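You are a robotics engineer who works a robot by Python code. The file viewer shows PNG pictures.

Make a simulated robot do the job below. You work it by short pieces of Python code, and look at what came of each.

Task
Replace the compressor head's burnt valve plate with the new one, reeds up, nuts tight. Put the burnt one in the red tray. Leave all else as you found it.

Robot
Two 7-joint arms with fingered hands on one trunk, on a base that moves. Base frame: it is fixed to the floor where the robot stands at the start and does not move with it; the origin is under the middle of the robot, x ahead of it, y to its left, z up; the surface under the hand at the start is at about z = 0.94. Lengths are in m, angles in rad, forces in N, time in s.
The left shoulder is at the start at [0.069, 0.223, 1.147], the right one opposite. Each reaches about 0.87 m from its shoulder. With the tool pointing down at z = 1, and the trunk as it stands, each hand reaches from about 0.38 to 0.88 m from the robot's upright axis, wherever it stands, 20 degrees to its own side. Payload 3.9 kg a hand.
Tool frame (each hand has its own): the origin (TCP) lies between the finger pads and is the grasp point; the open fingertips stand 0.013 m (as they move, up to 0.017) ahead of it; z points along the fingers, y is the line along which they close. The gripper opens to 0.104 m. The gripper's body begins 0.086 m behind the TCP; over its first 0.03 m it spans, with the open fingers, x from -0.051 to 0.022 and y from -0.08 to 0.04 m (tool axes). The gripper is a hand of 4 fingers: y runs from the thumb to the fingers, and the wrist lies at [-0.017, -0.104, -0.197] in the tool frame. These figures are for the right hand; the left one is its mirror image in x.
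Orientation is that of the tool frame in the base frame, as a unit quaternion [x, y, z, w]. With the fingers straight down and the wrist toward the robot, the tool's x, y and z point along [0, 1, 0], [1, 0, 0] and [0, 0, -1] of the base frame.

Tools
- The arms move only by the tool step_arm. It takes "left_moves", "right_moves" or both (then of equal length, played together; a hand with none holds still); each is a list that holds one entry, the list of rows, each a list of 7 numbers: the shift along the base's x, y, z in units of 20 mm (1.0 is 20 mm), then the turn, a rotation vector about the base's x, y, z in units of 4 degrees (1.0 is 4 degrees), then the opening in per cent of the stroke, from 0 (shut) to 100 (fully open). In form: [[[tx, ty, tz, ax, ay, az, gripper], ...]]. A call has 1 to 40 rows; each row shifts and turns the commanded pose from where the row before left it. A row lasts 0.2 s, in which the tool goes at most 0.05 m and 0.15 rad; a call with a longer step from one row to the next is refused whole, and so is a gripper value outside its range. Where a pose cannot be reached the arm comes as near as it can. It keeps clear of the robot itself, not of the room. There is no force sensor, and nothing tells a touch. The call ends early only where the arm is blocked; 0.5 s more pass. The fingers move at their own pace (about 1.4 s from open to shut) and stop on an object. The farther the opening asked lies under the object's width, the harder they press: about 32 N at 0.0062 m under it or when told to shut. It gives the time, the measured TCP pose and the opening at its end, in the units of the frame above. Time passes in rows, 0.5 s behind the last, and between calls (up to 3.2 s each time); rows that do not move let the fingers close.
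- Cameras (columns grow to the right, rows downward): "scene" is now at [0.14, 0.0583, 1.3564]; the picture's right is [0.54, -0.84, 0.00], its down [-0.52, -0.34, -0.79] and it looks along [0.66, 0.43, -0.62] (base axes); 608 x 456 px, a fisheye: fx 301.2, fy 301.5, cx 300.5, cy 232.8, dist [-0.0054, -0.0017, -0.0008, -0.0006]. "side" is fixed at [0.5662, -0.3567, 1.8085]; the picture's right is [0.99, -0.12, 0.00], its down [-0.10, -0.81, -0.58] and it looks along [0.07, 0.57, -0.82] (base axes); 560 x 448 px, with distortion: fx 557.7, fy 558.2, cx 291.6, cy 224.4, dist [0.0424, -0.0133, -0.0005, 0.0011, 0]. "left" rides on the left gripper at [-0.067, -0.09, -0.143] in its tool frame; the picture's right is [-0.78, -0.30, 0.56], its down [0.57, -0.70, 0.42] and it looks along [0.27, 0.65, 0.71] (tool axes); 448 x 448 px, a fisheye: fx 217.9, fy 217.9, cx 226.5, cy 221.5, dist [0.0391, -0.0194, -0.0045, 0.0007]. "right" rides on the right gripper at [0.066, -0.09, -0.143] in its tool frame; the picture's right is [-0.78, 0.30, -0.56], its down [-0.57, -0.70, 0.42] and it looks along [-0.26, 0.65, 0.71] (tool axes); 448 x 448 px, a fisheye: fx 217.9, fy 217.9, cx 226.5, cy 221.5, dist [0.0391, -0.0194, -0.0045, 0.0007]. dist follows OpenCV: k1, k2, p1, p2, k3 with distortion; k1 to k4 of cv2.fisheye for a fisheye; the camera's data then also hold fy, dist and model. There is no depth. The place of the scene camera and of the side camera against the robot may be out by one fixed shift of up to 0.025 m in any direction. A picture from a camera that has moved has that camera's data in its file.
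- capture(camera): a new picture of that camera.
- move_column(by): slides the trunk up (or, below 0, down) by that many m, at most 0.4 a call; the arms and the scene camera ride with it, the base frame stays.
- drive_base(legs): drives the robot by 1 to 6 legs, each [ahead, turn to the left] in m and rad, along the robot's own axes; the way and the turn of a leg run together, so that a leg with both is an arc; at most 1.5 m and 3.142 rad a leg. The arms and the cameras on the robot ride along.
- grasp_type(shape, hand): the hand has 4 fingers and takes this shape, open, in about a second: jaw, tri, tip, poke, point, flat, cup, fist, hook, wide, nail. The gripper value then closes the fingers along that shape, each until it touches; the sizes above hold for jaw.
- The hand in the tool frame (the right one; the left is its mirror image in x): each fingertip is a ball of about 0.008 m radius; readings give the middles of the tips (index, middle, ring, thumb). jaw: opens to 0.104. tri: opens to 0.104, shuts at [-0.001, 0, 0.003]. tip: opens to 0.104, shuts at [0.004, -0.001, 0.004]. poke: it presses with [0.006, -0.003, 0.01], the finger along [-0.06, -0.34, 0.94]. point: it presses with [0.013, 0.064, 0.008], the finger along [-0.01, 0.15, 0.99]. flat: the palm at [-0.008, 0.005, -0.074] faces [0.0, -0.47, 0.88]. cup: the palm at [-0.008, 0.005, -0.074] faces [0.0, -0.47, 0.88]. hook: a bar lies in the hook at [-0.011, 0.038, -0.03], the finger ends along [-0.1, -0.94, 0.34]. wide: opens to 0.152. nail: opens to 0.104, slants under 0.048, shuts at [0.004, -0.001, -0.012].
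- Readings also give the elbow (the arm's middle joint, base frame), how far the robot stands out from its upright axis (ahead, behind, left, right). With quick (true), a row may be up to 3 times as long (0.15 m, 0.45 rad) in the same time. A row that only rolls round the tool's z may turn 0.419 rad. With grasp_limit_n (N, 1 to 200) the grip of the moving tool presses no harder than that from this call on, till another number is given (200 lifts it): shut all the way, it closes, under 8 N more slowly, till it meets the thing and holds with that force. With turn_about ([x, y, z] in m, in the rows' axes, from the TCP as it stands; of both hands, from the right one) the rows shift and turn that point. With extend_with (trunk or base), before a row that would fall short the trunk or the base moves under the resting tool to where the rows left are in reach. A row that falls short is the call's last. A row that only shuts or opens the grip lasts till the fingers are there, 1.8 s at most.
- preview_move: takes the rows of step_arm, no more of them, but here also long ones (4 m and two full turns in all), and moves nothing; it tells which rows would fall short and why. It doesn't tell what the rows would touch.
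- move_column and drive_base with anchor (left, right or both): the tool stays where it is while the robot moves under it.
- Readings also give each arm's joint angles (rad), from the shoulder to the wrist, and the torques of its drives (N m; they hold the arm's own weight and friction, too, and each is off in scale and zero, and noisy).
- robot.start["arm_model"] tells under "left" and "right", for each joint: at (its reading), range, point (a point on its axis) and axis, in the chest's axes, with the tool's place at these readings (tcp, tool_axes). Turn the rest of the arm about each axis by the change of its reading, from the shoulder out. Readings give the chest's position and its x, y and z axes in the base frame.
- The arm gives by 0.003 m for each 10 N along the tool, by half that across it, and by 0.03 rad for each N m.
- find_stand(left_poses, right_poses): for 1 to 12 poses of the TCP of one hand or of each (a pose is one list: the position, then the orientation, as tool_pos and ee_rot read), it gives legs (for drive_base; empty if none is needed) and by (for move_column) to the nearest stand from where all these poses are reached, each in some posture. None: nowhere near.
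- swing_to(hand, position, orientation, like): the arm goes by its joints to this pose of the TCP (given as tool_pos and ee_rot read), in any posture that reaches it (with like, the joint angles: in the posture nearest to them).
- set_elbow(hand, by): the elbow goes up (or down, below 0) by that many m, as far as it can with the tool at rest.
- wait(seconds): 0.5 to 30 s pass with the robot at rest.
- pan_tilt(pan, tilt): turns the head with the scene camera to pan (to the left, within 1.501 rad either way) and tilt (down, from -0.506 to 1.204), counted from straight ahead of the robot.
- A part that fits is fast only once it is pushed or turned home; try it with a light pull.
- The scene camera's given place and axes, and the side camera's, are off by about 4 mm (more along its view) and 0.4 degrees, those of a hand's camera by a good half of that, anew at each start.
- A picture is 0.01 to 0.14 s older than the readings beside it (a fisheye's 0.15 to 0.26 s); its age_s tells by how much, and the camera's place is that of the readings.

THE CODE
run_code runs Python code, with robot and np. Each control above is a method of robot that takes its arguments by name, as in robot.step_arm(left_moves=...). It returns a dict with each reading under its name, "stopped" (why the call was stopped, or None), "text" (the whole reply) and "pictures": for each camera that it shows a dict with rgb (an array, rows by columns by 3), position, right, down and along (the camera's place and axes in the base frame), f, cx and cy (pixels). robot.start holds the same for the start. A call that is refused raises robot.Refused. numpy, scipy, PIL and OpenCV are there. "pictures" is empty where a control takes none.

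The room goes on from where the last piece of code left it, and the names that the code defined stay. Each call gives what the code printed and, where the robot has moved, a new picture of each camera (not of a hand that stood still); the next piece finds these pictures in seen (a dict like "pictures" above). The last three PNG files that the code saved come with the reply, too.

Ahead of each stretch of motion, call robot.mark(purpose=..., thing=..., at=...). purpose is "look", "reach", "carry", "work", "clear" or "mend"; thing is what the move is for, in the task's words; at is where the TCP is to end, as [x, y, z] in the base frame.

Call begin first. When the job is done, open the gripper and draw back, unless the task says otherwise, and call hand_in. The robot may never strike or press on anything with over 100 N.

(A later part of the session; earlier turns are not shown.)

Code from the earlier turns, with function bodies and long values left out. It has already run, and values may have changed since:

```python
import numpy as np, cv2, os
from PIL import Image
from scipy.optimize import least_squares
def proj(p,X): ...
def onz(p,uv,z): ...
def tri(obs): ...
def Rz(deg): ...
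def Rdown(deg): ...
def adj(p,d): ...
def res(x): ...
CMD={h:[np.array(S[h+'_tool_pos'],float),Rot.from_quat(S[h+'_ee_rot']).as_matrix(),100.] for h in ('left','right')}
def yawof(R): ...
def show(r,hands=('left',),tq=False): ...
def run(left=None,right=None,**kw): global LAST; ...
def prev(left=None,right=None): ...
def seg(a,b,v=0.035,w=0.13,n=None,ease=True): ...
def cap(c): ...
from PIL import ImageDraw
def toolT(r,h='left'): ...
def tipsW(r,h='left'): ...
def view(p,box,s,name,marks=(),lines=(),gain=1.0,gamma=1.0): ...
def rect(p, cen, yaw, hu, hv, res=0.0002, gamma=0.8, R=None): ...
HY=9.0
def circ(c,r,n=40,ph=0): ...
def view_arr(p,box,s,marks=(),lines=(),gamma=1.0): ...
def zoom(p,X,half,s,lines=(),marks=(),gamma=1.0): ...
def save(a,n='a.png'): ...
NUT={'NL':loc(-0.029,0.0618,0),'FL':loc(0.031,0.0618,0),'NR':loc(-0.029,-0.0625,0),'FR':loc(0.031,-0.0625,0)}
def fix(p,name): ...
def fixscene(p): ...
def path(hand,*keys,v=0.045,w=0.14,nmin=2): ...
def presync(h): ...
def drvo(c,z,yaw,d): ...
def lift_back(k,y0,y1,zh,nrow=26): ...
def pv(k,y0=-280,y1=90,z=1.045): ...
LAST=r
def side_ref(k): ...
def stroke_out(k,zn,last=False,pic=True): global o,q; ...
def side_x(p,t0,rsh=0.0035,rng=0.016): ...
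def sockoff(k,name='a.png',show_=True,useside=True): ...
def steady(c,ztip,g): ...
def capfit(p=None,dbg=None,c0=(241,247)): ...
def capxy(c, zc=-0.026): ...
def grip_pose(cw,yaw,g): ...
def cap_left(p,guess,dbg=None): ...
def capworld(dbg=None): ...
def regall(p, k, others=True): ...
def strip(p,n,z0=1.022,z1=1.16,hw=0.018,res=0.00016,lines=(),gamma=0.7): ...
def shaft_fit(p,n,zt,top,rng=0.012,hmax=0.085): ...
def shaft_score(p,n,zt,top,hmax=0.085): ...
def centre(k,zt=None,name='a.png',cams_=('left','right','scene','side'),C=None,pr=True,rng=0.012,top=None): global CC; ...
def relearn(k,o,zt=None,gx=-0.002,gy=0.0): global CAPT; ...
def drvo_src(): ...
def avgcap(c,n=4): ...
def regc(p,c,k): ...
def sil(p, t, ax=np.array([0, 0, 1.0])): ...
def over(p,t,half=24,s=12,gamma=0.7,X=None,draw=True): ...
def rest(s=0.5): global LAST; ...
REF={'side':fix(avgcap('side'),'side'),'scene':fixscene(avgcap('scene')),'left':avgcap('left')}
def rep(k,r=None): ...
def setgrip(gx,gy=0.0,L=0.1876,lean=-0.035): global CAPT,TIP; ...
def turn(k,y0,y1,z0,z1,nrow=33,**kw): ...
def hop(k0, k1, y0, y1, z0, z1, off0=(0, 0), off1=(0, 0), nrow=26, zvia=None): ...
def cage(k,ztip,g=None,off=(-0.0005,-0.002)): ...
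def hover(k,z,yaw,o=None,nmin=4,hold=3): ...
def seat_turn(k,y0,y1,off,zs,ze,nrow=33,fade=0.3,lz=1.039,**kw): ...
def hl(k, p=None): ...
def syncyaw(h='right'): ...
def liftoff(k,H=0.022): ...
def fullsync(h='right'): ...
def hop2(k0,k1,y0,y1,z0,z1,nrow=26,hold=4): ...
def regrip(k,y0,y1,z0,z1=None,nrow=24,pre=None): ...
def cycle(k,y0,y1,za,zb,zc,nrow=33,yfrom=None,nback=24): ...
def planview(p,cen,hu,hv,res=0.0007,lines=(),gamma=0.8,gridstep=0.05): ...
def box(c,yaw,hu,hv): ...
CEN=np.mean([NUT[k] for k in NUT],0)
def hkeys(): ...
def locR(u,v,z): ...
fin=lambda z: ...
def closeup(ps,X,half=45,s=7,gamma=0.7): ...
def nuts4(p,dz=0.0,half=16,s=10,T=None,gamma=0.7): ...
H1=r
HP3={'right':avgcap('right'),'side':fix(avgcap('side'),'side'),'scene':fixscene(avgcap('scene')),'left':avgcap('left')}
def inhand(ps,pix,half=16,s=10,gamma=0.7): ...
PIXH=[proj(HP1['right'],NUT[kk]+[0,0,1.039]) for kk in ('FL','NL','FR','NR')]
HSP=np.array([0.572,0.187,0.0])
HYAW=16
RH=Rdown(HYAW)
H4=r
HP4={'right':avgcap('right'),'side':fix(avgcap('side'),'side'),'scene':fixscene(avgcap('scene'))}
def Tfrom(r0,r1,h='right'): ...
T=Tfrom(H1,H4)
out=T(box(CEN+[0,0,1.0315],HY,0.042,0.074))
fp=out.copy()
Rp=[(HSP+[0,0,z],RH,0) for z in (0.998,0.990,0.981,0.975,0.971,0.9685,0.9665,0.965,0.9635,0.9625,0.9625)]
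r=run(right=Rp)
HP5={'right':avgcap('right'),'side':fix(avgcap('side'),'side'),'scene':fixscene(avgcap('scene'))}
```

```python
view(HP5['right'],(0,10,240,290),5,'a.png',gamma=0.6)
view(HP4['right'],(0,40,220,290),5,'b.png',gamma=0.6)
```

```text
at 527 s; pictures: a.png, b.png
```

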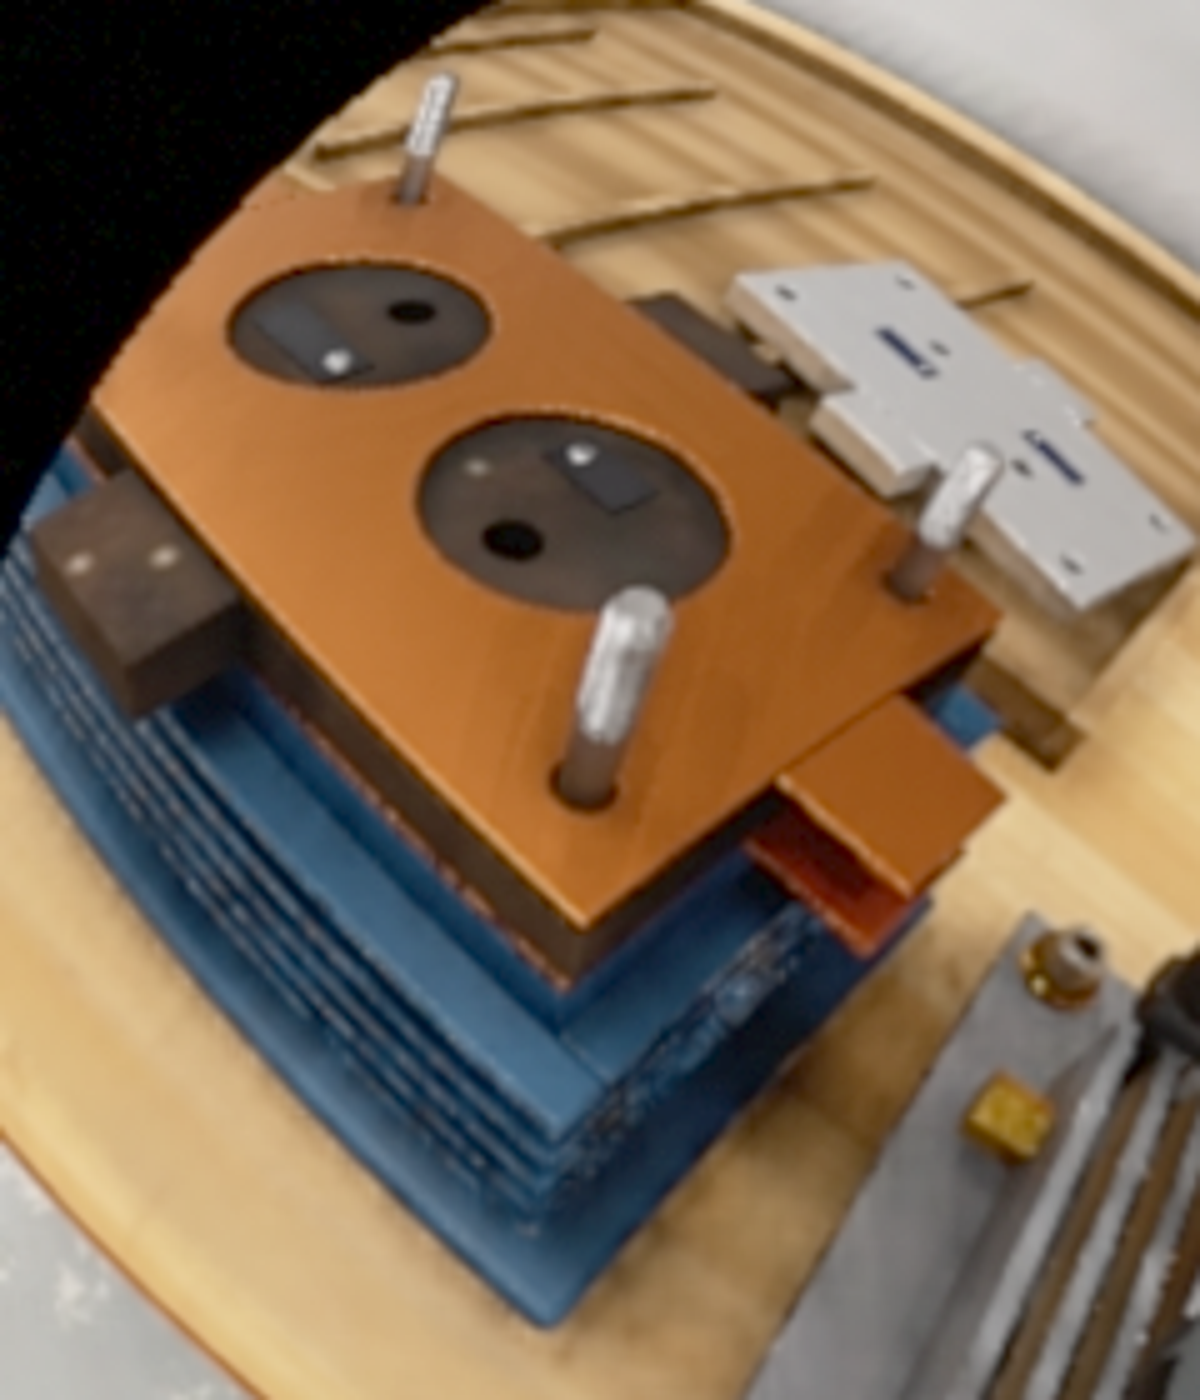

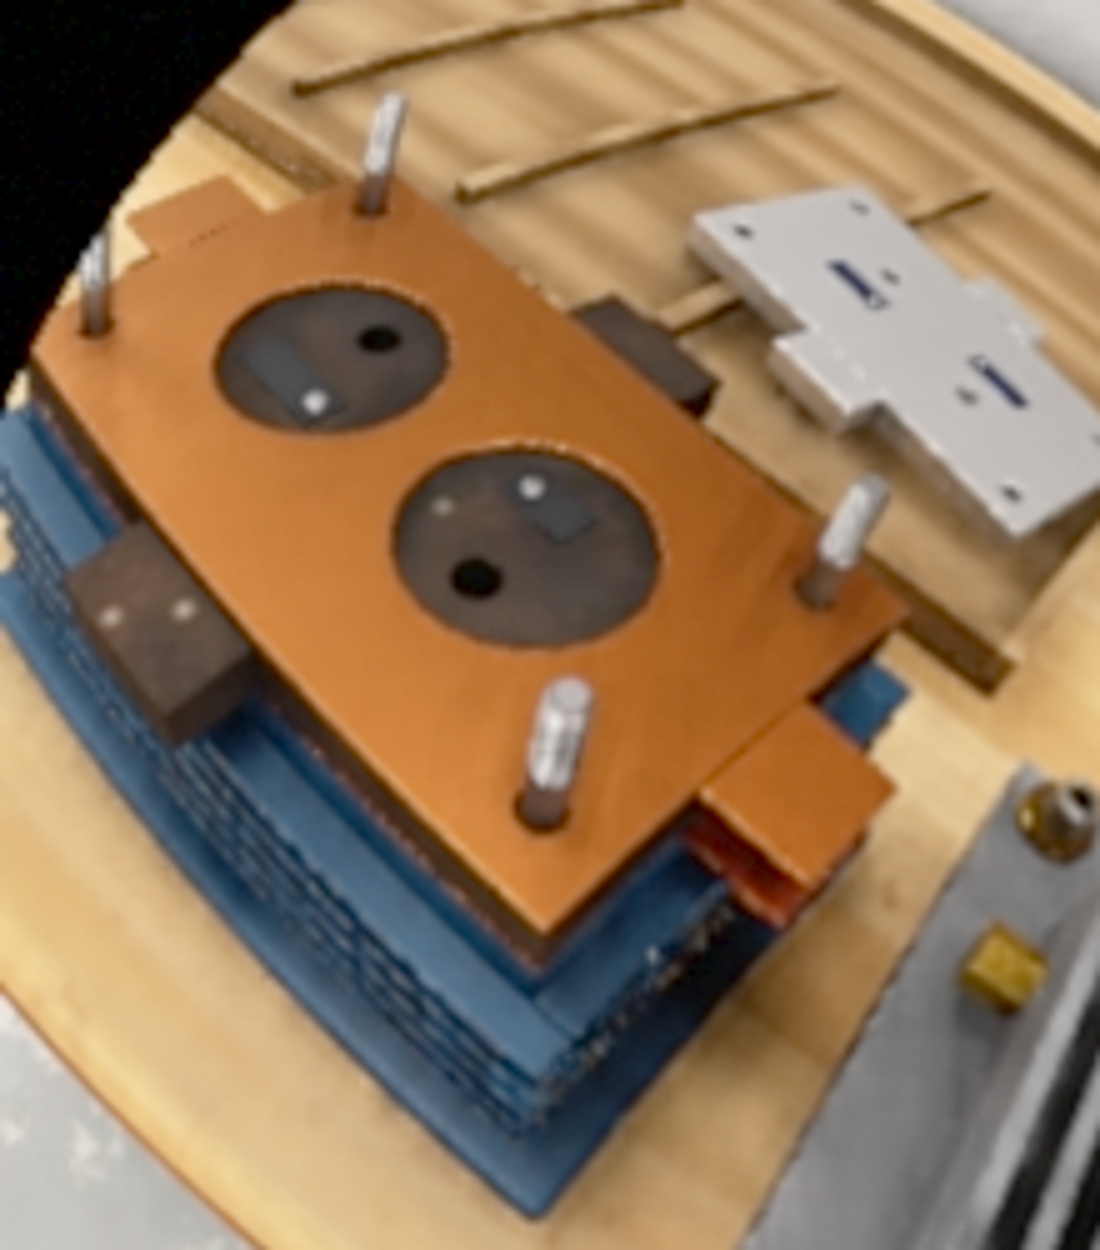

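```python
def u5(px,off,s=5): return (np.array(px)+.5)/s-.5+np.array(off)
pts={'gNR':((583,922),(545,930)),'gFR':((1002,613),(907,610)),'pNRb':((565,985),(535,968)),'hNR':((585,785),(541,810)),'sNR':((640,602),(570,691)),'hFR':((912,583),(820,592)),'sFR':((985,455),(875,483)),'hFL':((410,198),(372,208)),'sFL':((445,78),(397,97)),
 'tabN':((908,892),(803,886)),'tabF':((1005,797),(893,790)),'rootN':((785,782),(703,795)),'rootF':((900,692),(810,703)),'ltabN':((868,952),(783,922)),
 'ptR':((125,665),(165,705)),'ptL':((32,535),(65,575)),'ptRr':((240,603),(252,652)),'ptRb':((135,718),(175,742)),'rivR':((578,455),(531,487)),'rivL':((337,361),(315,402)),'portR':((512,539),(476,577)),'portL':((411,311),(378,339))}
def toloc(X): return np.r_[(Rz(-HY)@(np.array(X)-CEN))[:2],X[2]]
G={}
for k_,(a,b) in pts.items():
    X,e=tri([(HP5['right'],u5(a,(0,10))),(HP4['right'],u5(b,(0,40)))]); G[k_]=X; print(k_,np.round(toloc(X)*1e3,1),e[0])
print({k_:np.round(toloc(NUT[k_])*1e3,1)[:2] for k_ in NUT})
```

```text
gNR [ -40.3  -70.7 1016.1] [0. 0.]
gFR [  42.1  -71.9 1019.9] [0.1 0.1]
pNRb [ -39.6  -70.3 1002.1] [-0.1 -0. ]
hNR [ -28.7  -59.  1017.2] [-0.2 -0. ]
sNR [ -28.9  -58.9 1043.4] [0.1 0. ]
hFR [  29.6  -61.3 1022.2] [-0.2 -0.1]
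sFR [  34.5  -58.7 1042.2] [-0.3 -0.2]
hFL [  30.6   64.  1020.8] [0.2 0. ]
sFL [  32.2   66.3 1044.1] [0.6 0. ]
tabN [ -12.8  -92.1 1020.6] [-0.7 -0.5]
tabF [  10.   -92.  1020.7] [-0.5 -0.4]
rootN [ -11.5  -73.2 1019.3] [-0.5 -0.3]
rootF [  12.3  -73.4 1020.5] [0.2 0.1]
ltabN [  -8.2  -92.  1002.3] [-0.5 -0.3]
ptR [ -55.9   -8.4 1012.4] [ 1.1 -0.4]
ptL [ -55.9   23.4 1011.8] [ 0.8 -0.3]
ptRr [ -42.2  -12.5 1015.9] [ 0.5 -0.1]
ptRb [ -55.7   -8.6 1003.6] [ 1.  -0.3]
rivR [   9.3  -15.4 1018.2] [0.3 0.1]
rivL [  -8.6   20.6 1019.7] [0.3 0. ]
portR [  -8.7  -23.5 1016.5] [0.2 0. ]
portL [  10.3   29.3 1018.5] [0.2 0. ]
{'NL': array([-30. ,  62.2]), 'FL': array([30. , 62.2]), 'NR': array([-30. , -62.1]), 'FR': array([ 30. , -62.1])}
at 527 s; pictures: none, as the robot has not moved
```

```python
def pnp(p,Xs,Us,st=0.0015,sr=0.006):
    def res(x):
        q=adj(p,np.r_[x[:3]*st,x[3:]*sr]); return np.r_[((proj(q,Xs)-Us)/0.4).ravel(),x]
    o_=least_squares(res,np.zeros(6)); return adj(p,np.r_[o_.x[:3]*st,o_.x[3:]*sr]),o_
for zg in (1.018,1.020,1.022):
    out=[]
    for p,off,j in ((HP5['right'],(0,10),0),(HP4['right'],(0,40),1)):
        Xs=[NUT[k_]+[0,0,zg] for k_ in ('NR','FR','FL')]; Us=[u5(pts['h'+k_][j],off) for k_ in ('NR','FR','FL')]
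        if j: Xs.append(NUT['NL']+[0,0,zg]); Us.append(u5((95,328),off))
        q,o_=pnp(p,np.array(Xs),np.array(Us)); out.append(q); print(zg,j,round(o_.cost,2),np.round(o_.x,2))
    if zg==1.020: Q5,Q4=out
zg=1.020
for k_,(a,b) in pts.items():
    X,e=tri([(Q5,u5(a,(0,10))),(Q4,u5(b,(0,40)))]); print(k_,np.round(toloc(X)*1e3,1),np.round(toloc(onz(Q5,u5(a,(0,10)),zg))*1e3,1)[:2],np.round(toloc(onz(Q4,u5(b,(0,40)),zg))*1e3,1)[:2])
def plan(p,z,res=0.0002,hu=0.07,hv=0.11,gamma=0.7,cen=None,yaw=None,lines=()):
    cen=CEN if cen is None else cen; yaw=HY if yaw is None else yaw
    im=Image.fromarray(rect(p,np.r_[cen[:2],z],yaw,hu,hv,res,gamma)); d=ImageDraw.Draw(im)
    for u in np.arange(-0.1,0.1,0.01):
        for v in np.arange(-0.15,0.15,0.01):
            x,y=(hv-v)/res,(hu-u)/res; d.ellipse([x-1,y-1,x+1,y+1],fill=(0,255,0) if abs(u)>1e-6 and abs(v)>1e-6 else (0,255,255))
    for L in lines:
        A=(np.array(L)-np.r_[cen[:2],0])@Rz(yaw); d.line([((hv-a[1])/res,(hu-a[0])/res) for a in A],fill=(255,0,255))
    return np.array(im)
save(np.vstack([plan(Q4,zg),plan(HP5['scene'],zg)]),'a.png')
```

```text
1.018 0 10.32 [ 1.86 -0.69 -2.18  0.28  1.63  0.87]
1.018 1 7.25 [ 1.09 -1.19 -1.65  0.01  1.2   0.54]
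1.02 0 8.03 [ 1.93 -0.65 -1.25  0.51  1.27  0.95]
1.02 1 5.67 [ 1.12 -1.28 -0.73  0.34  0.95  0.65]
1.022 0 6.98 [ 1.99 -0.61 -0.32  0.75  0.91  1.03]
1.022 1 5.32 [ 1.15 -1.36  0.2   0.68  0.69  0.76]
gNR [ -41.9  -73.5 1020. ] [-41.9 -73.5] [-41.8 -73.6]
gFR [  42.6  -72.8 1018.2] [ 39.8 -73. ] [ 40.8 -73.7]
pNRb [ -41.7  -73.3 1007.7] [-47.9 -77. ] [-46.3 -76. ]
hNR [ -29.9  -61.7 1019.3] [-30.4 -62.1] [-30.3 -61.9]
sNR [ -29.1  -61.1 1043.5] [ -6.3 -45.7] [-14.3 -51.3]
hFR [  29.8  -62.4 1020.8] [ 30.9 -62. ] [ 30.6 -62.2]
sFR [  35.8  -59.6 1040. ] [ 73.4 -46.7] [ 60.5 -51.3]
hFL [  31.4   63.4 1018.9] [29.8 61.4] [30.3 61.9]
sFL [  33.6   66.4 1041.9] [ 74.9 123. ] [ 61.1 102.7]
tabN [ -13.6  -93.4 1021.4] [-12.4 -93.3] [-12.8 -93.2]
tabF [   9.9  -93.1 1020. ] [  9.9 -93.1] [  9.9 -93.1]
rootN [ -12.5  -75.  1020.3] [-12.2 -75. ] [-12.4 -74.9]
rootF [  11.8  -74.8 1020. ] [ 11.7 -74.3] [ 12.  -75.2]
ltabN [  -9.6  -93.3 1004.1] [-22.2 -94.8] [-19.  -94.4]
ptR [ -55.7  -11.3 1013. ] [-58.7 -18. ] [-57.4 -16.3]
ptL [ -55.4   21.2 1011.5] [-58.8  10.2] [-57.7  13.1]
ptRr [ -42.2  -15.3 1016.4] [-44.2 -18.7] [-43.6 -17.8]
ptRb [ -55.6  -11.7 1004.7] [-61.2 -25.2] [-59.4 -21.9]
rivR [   9.2  -17.2 1017.5] [  6.3 -19.5] [  7.3 -19.1]
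rivL [  -8.4   18.8 1018.8] [-9.6 17.1] [-9.2 17.5]
portR [  -9.1  -25.9 1016.6] [-12.3 -28.7] [-11.3 -28. ]
portL [  10.6   27.9 1017.2] [ 7.4 23.8] [ 8.3 24.9]
at 527 s; pictures: a.png
```

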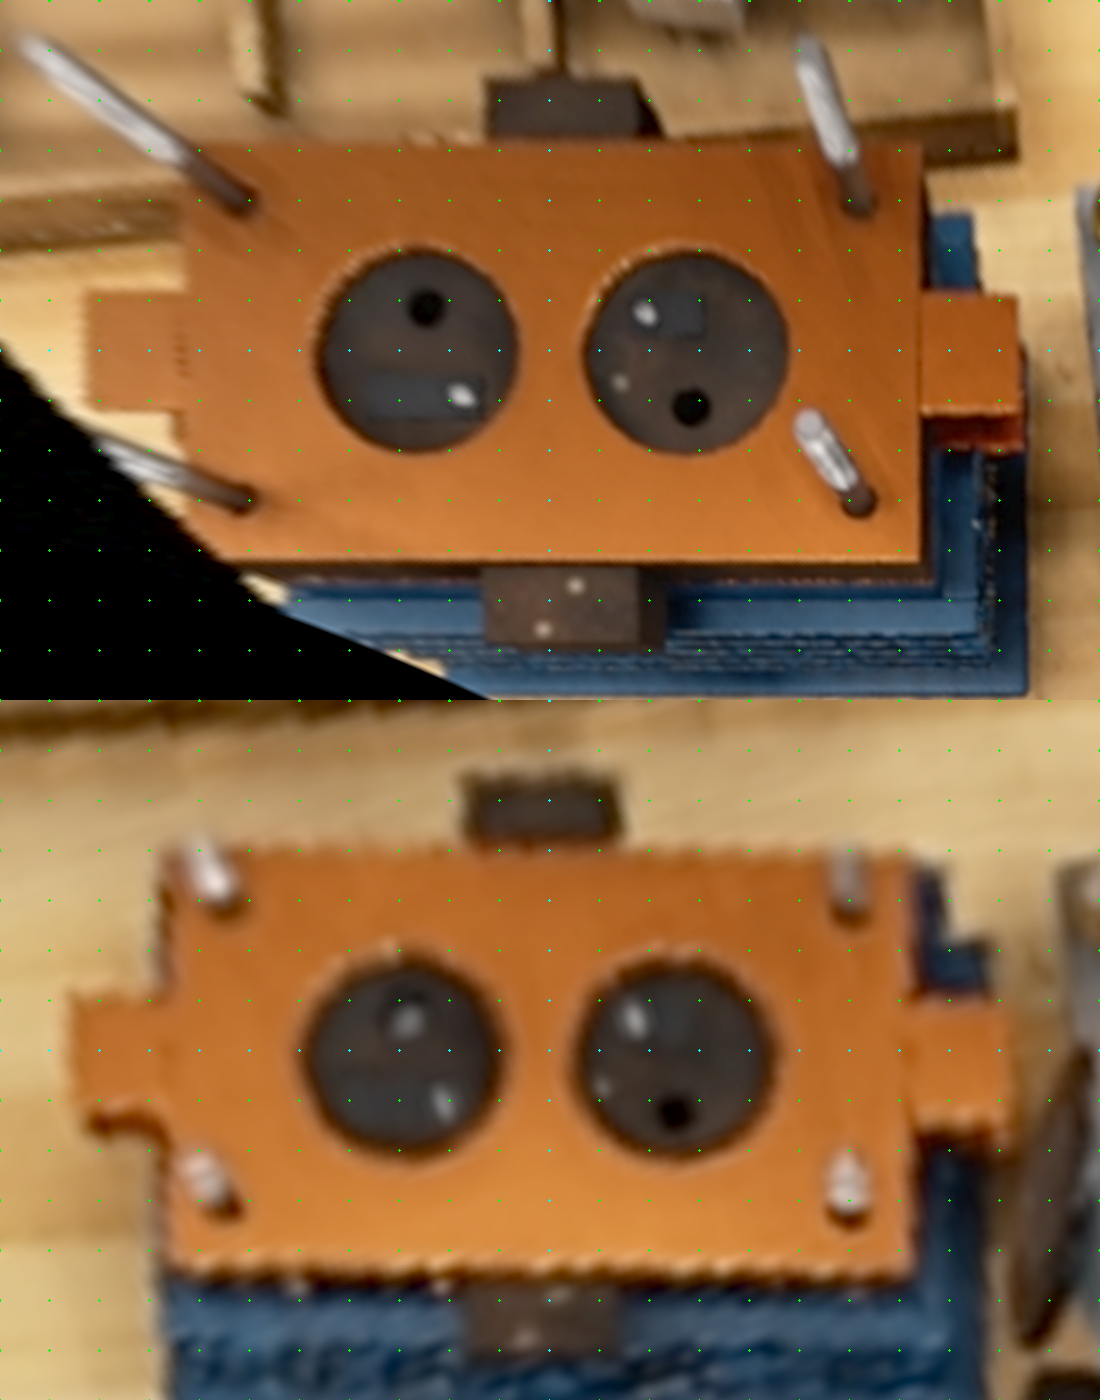

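```python
view(REF['side'],(228,235,403,410),6,'a.png',gamma=0.8)
view(REF['scene'],(378,340,498,440),8,'b.png',gamma=0.8)
view(HP3['right'],(160,90,270,200),8,'c.png',gamma=0.8)
```

```text
at 527 s; pictures: a.png, b.png, c.png
```

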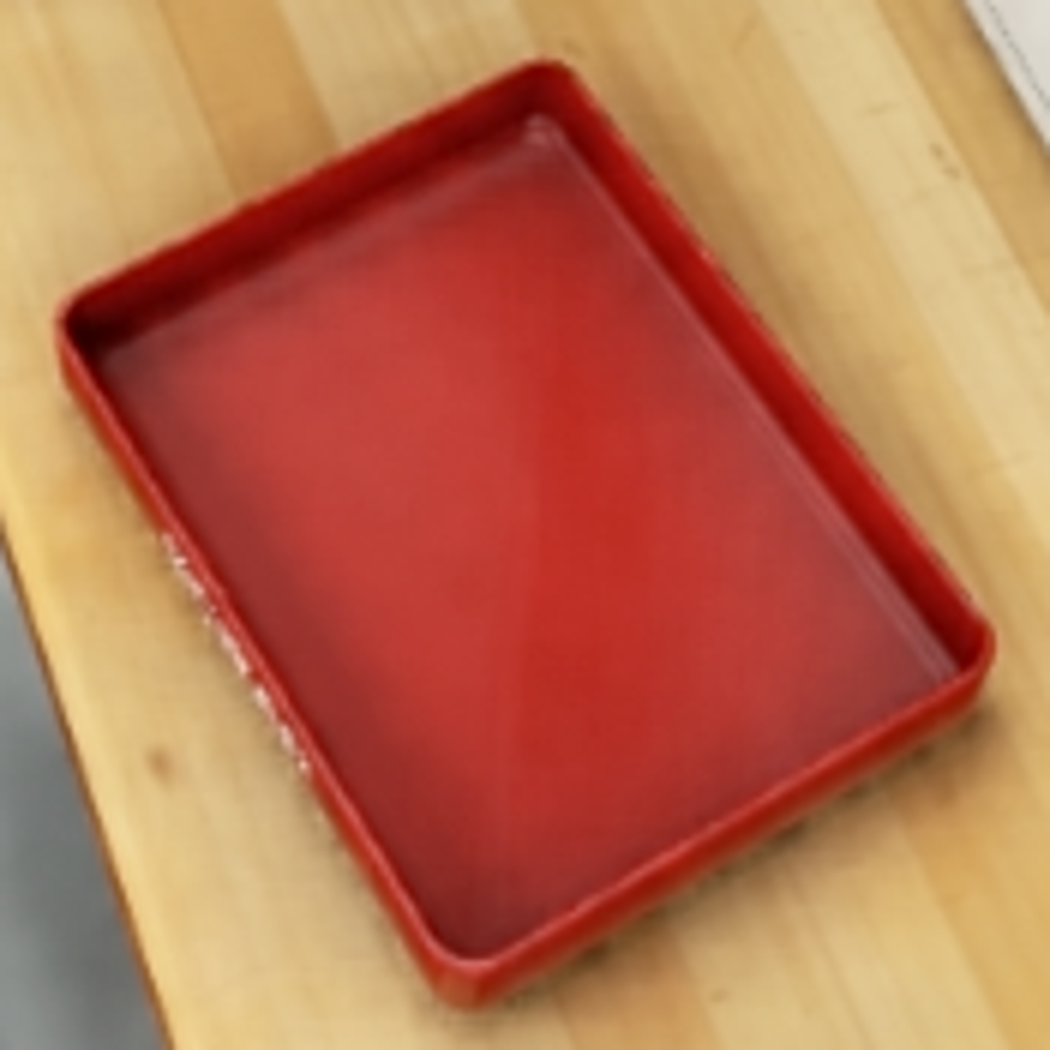

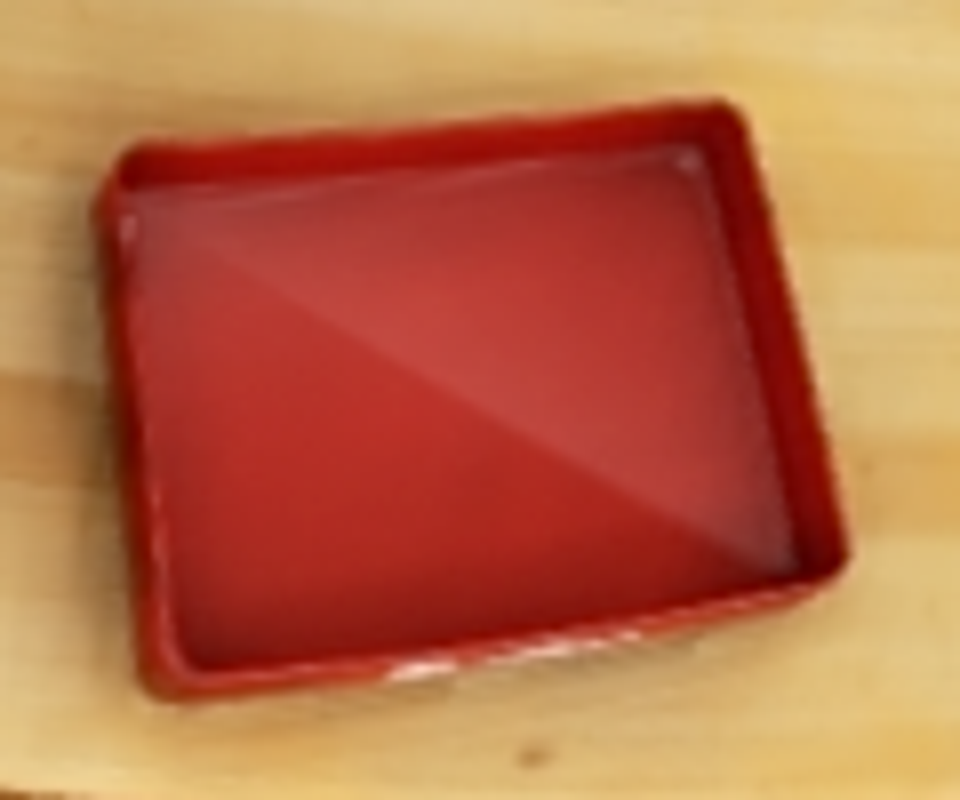

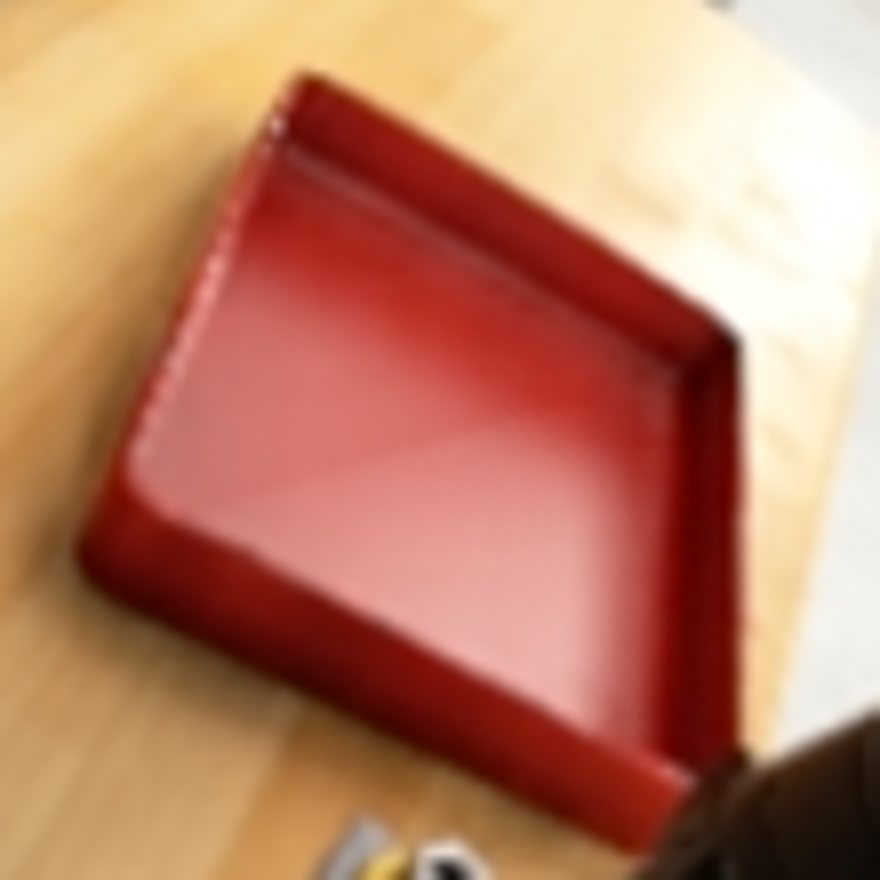

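```python
S_=lambda px:u5(px,(228,235),6); Sc=lambda px:u5(px,(378,340),8); Rr_=lambda px:u5(px,(160,90),8)
obs={'FL':[(REF['side'],S_((552,52))),(REF['scene'],Sc((120,143))),(HP3['right'],Rr_((118,492)))],
     'FR':[(REF['side'],S_((1002,645))),(REF['scene'],Sc((742,97))),(HP3['right'],Rr_((305,65)))],
     'NR':[(REF['side'],S_((455,985))),(REF['scene'],Sc((856,575))),(HP3['right'],Rr_((742,335)))],
     'NL':[(REF['side'],S_((50,312))),(REF['scene'],Sc((165,700)))]}
RT={}
for k_,o_ in obs.items(): RT[k_],e=tri(o_); print(k_,np.round(RT[k_],4),e)
RTC=np.mean(list(RT.values()),0); a=(RT['FL']+RT['FR']-RT['NL']-RT['NR'])/2; b=(RT['FL']+RT['NL']-RT['FR']-RT['NR'])/2
print(RTC,np.linalg.norm(a[:2]),np.linalg.norm(b[:2]),np.degrees(np.arctan2(a[1],a[0])),np.degrees(np.arctan2(b[1],b[0]))-90)
RTY=(np.degrees(np.arctan2(a[1],a[0]))+np.degrees(np.arctan2(b[1],b[0]))-90)/2
print('floor corner',tri([(REF['side'],S_((940,690))),(REF['scene'],Sc((700,150))),(HP3['right'],Rr_((285,145)))]))
save(plan(REF['side'],RTC[2],0.0003,0.11,0.14,0.8,cen=RTC,yaw=RTY),'a.png')
```

```text
FL [0.6834 0.1638 0.9774] [array([ 0.1, -0. ]), array([-0., -0.]), array([0.1, 0.1])]
FR [ 0.771  -0.0326  0.9785] [array([-0.3,  0.2]), array([ 0.2, -0.7]), array([0.1, 0.5])]
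NR [ 0.6194 -0.1019  0.9764] [array([ 0.4, -0.3]), array([ 0.5, -0.4]), array([0.2, 0.7])]
NL [0.5289 0.0973 0.9706] [array([-1.6,  1.1]), array([-0.1, -1.4])]
[0.6507 0.0316 0.9757] 0.16740777463701906 0.2169384195508179 23.92380631953289 24.240408739100104
floor corner (array([ 0.761 , -0.0312,  0.9532]), [array([ 1.3, -1. ]), array([0.3, 0.3]), array([0.3, 0.7])])
at 527 s; pictures: a.png
```

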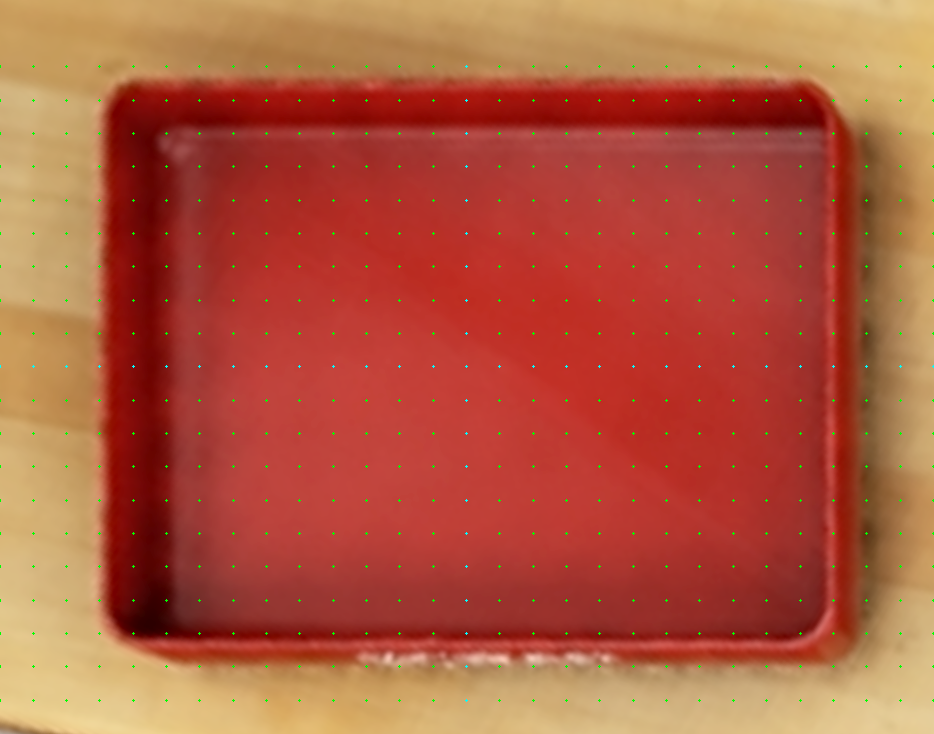

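```python
CMD['right'][0]=toolT(LAST,'right')[0]+[-0.0003,-0.0003,-0.003]; presync('right')
hp=HSP+[0.0003,0.0003,0.9682]
robot.mark(purpose='clear',thing='compressor head',at=(hp+[0,0,0.11]).tolist())
r=run(right=[(hp,RH,0),(hp,RH,0),(hp,RH,86)]); show(r,('right',),True); H6=r; HCMD=hp.copy()
HP6={'right':avgcap('right'),'side':fix(avgcap('side'),'side')}
Rp=path('right',(hp+[0,0,0.03],RH,86),(hp+[-0.004,0.012,0.105],Rdown(14),95),(CEN+[0.006,-0.07,1.115],Rdown(11),100),(CEN+[0,0,1.10],Rdown(HY),100),v=0.04)
print(np.round([p[0] for p in Rp],3))
robot.mark(purpose='reach',thing='burnt valve plate',at=(CEN+[0,0,1.01]).tolist())
r=run(right=Rp); r=robot.grasp_type(shape='wide',hand='right'); LAST=r; CMD['right'][2]=100; show(r,('right',),True)
save(inhand([HP5['right'],HP6['right']],PIXH),'a.png')
```

```text
right pos [0.5716 0.1877 0.9642] err mm [-0.7  0.4 -4. ] yaw 16.4 rot err [0.23 0.11 0.42] w 0.0879 t 528.5 stop None
   q [1.794, 0.251, -2.433, 2.054, -2.635, 1.033, -0.342] tq [14.45, 4.8, 2.43, -0.15, 0.12, 0.64, 0.08] tips [[0.0119, 0.0536, 0.0036], [-0.0112, 0.053, 0.0038], [-0.0301, -0.0071, -0.0553], [0.0, -0.0524, 0.0024]]
[[0.572 0.187 0.987]
 [0.572 0.188 1.014]
 [0.571 0.193 1.049]
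 [0.568 0.202 1.078]
 [0.559 0.229 1.102]
 [0.551 0.264 1.115]
 [0.547 0.294 1.114]
 [0.545 0.32  1.108]
 [0.544 0.34  1.1  ]]
right pos [0.5431 0.3386 1.097 ] err mm [-0.6 -0.9 -3. ] yaw 9.2 rot err [0.4  0.11 0.24] w 0.1505 t 531.7 stop None
   q [2.169, 0.211, -2.079, 1.916, -1.899, 0.981, -0.723] tq [13.63, 7.64, 4.11, -3.44, -0.14, 0.59, 0.09] tips [[0.0148, 0.0803, -0.0128], [-0.0109, 0.0822, -0.012], [-0.0369, 0.0773, -0.0128], [0.0004, -0.0832, -0.0137]]
at 532 s; pictures: scene, right, side, a.png
```

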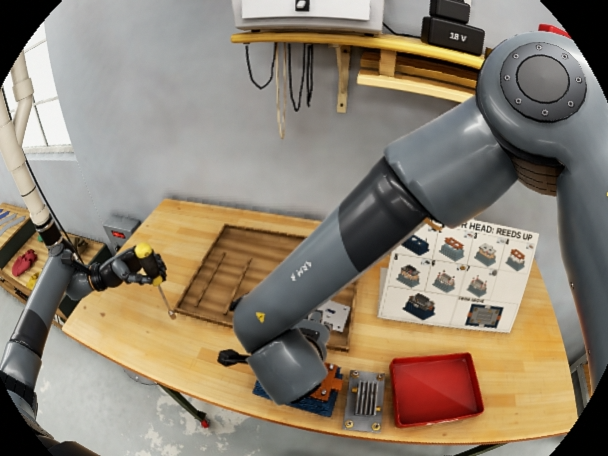

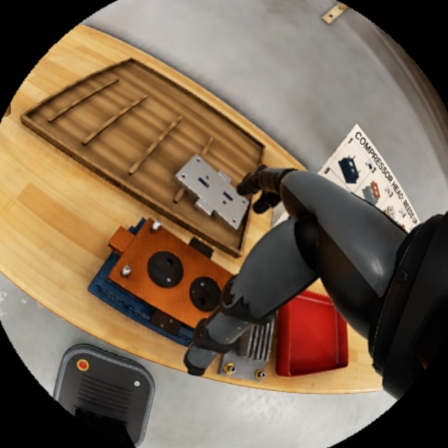

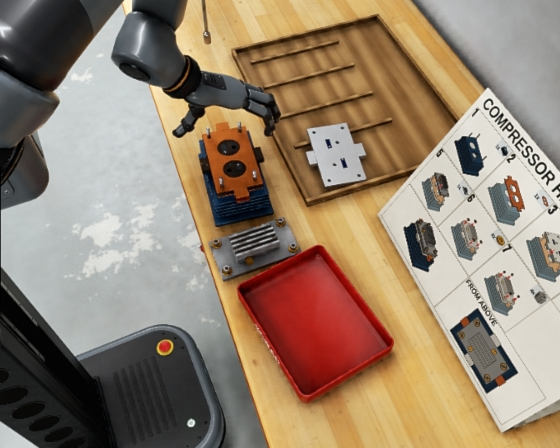

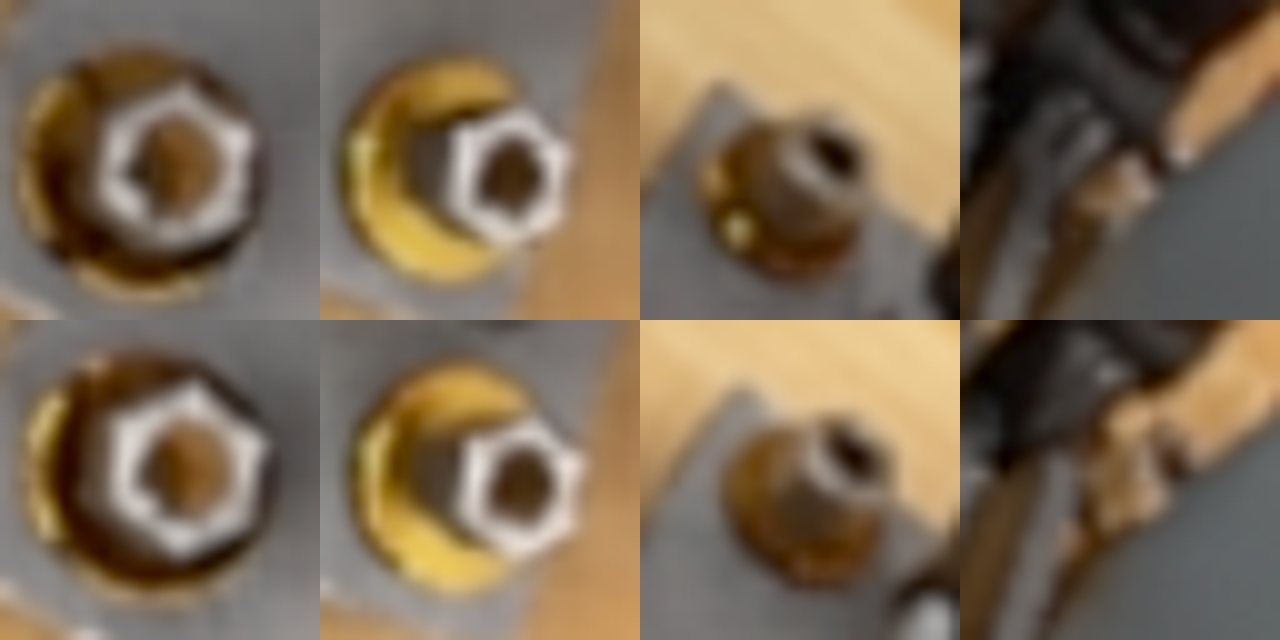

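```python
CMD['right'][0]=toolT(LAST,'right')[0]+[0.0003,0,0.0012]
R9=Rdown(HY)
def studs_seen(p,zg=1.020): return [circ(NUT[k_]+[0,0,zg],0.0035) for k_ in NUT]+[circ(NUT[k_]+[0,0,1.0445],0.002) for k_ in NUT]+[box(CEN+[0,0,zg],HY,0.042,0.074),box(CEN+[0,0,zg-0.002],HY,0.056,0.016)]
p=avgcap('right'); PB0=p; im0=plan(p,1.020,lines=studs_seen(p)[:4]+studs_seen(p)[8:])
tb=locR(0.0005,-0.001,1.0145)
Rp=seg(tuple(CMD['right']),(tb+[0,0,0.03],R9,86),n=3,ease=False)+[(tb+[0,0,d],R9,82) for d in (0.015,0.005,0.001,0,0)]
r=run(right=Rp); show(r,('right',),True); B0=r
print(np.round([toloc(x) for x in tipsW(r,'right')],4))
p=avgcap('right'); PB1=p
save(np.vstack([im0,plan(p,1.020,lines=studs_seen(p)[:4]+studs_seen(p)[8:])]),'a.png')
save(np.hstack([zoom(fix(cap('side'),'side'),CEN+[0,0,1.02],60,6,gamma=0.7),zoom(cap('left'),CEN+[0,0,1.02],60,6,gamma=0.7)]),'b.png')
```

```text
right pos [0.544  0.3396 1.0145] err mm [-0.4  1.   0. ] yaw 9.2 rot err [0.4  0.11 0.24] w 0.1264 t 533.7 stop None
   q [1.737, 0.223, -2.005, 1.789, -2.22, 1.197, -0.773] tq [14.36, 4.29, 5.58, -1.67, -0.01, 0.42, 0.09] tips [[0.0126, 0.0697, -0.0023], [-0.0109, 0.0698, -0.0013], [-0.0357, 0.0706, -0.0055], [-0.0007, -0.0705, -0.0043]]
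[[ 0.0699  0.0129  1.0168]
 [ 0.0701 -0.0106  1.0157]
 [ 0.071  -0.0354  1.0197]
 [-0.0702 -0.001   1.0189]]
at 534 s; pictures: scene, right, side, a.png, b.png
```

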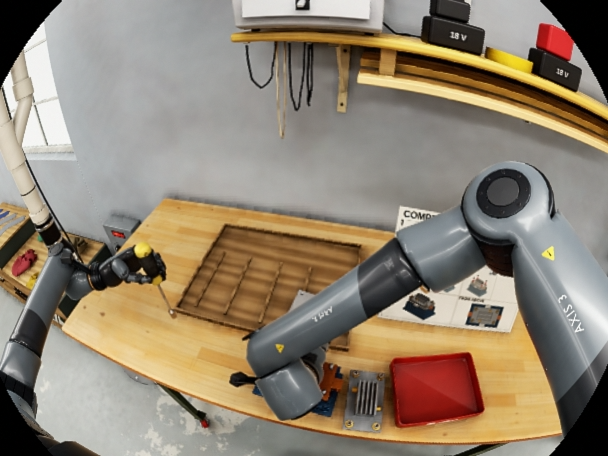

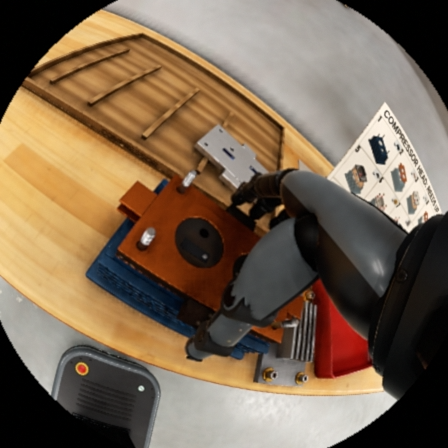

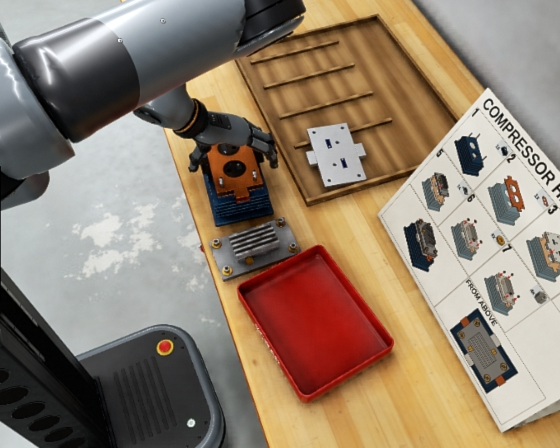

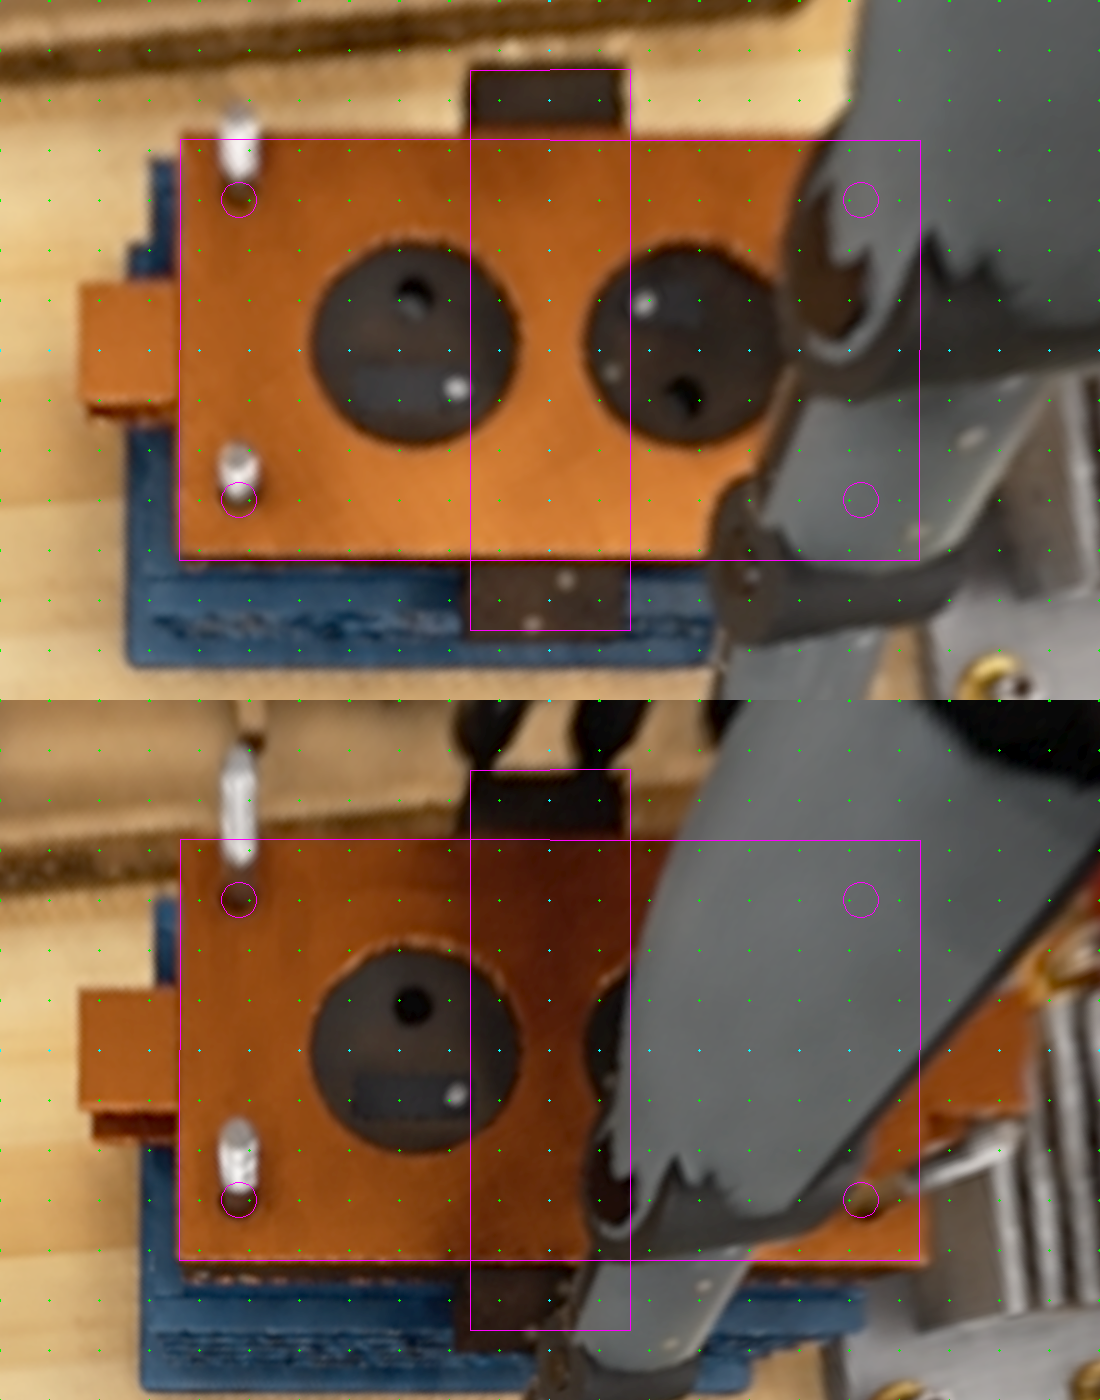

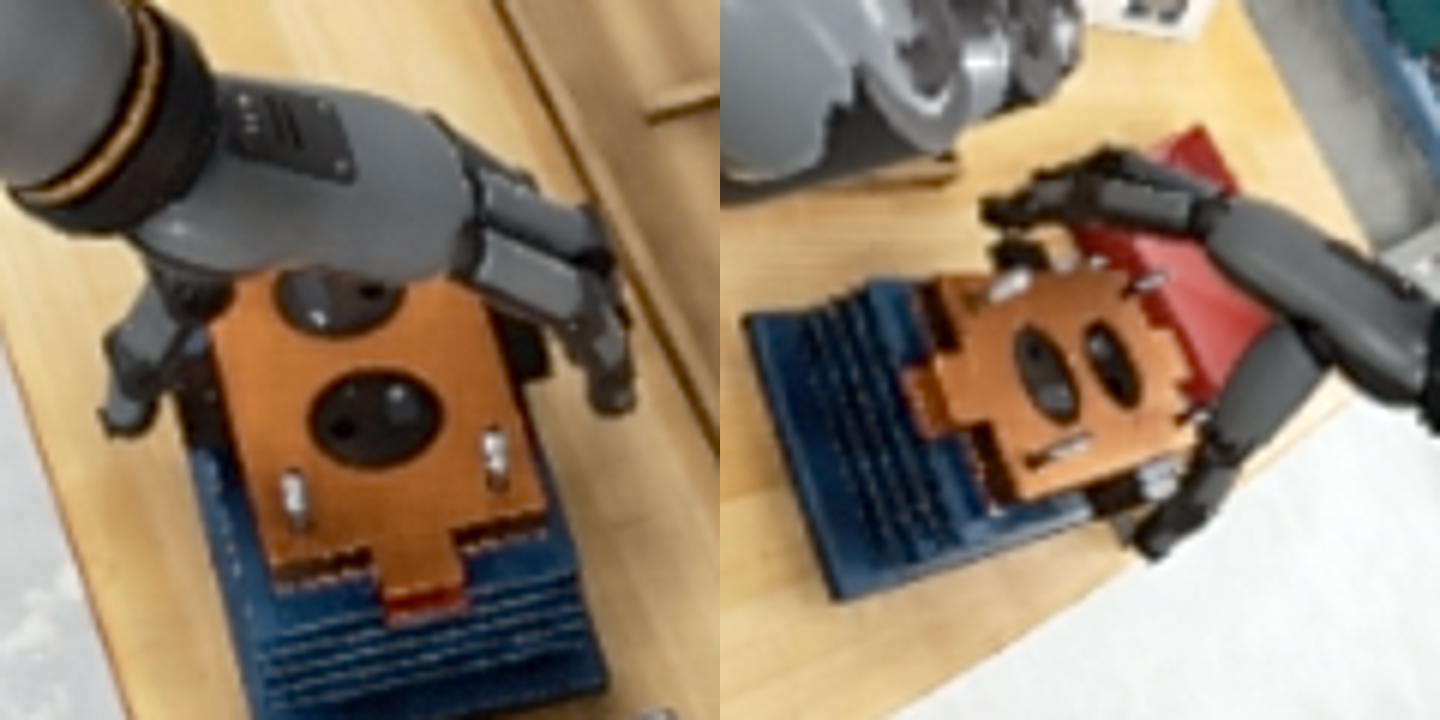

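```python
r=run(right=[(tb,R9,0),(tb,R9,0)],grasp_limit_n=30); show(r,('right',),True); B1=r
print(np.round([toloc(x) for x in tipsW(r,'right')],4)); PB2=avgcap('right')
if 0.10<r['right_width']<0.118:
    robot.mark(purpose='carry',thing='burnt valve plate',at=(tb+[0,0,0.04]).tolist())
    r=run(right=[(tb+[0,0,d],R9,0) for d in (0.001,0.003,0.0055,0.008,0.008)]); show(r,('right',),True); B2=r; PB3=avgcap('right')
    save(np.hstack([view_arr(p,(90,150,330,380),3,gamma=0.6) for p in (PB2,PB3)]),'a.png')
save(np.hstack([zoom(fix(cap('side'),'side'),CEN+[0,0,1.02],60,6,gamma=0.7),zoom(cap('left'),CEN+[0,0,1.02],60,6,gamma=0.7)]),'b.png')
```

```text
right pos [0.5435 0.3394 1.0158] err mm [-0.9  0.8  1.3] yaw 9.1 rot err [ 0.58 -0.2   0.08] w 0.1073 t 535.2 stop None
   q [1.738, 0.223, -2.002, 1.791, -2.218, 1.201, -0.77] tq [13.01, 3.7, 4.29, -0.86, 0.09, 0.22, -0.17] tips [[0.0128, 0.0616, 0.001], [-0.0107, 0.062, 0.003], [-0.0343, 0.055, -0.0002], [-0.0013, -0.0611, -0.0003]]
[[ 0.0613  0.0128  1.0152]
 [ 0.0618 -0.0107  1.013 ]
 [ 0.0548 -0.0343  1.0159]
 [-0.0614 -0.0015  1.0158]]
right pos [0.5496 0.3413 1.0268] err mm [5.2 2.7 4.3] yaw 8.7 rot err [ 0.42  0.85 -0.33] w 0.0917 t 536.7 stop None
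   q [1.758, 0.257, -1.986, 1.798, -2.182, 1.187, -0.806] tq [8.89, -0.7, 4.95, 2.64, 1.36, -1.26, -0.31] tips [[0.0114, 0.0529, 0.0036], [-0.0108, 0.0536, 0.004], [-0.0337, 0.0477, 0.0003], [-0.0034, -0.0499, 0.0037]]
at 537 s; pictures: scene, right, left, side, a.png, b.png
```

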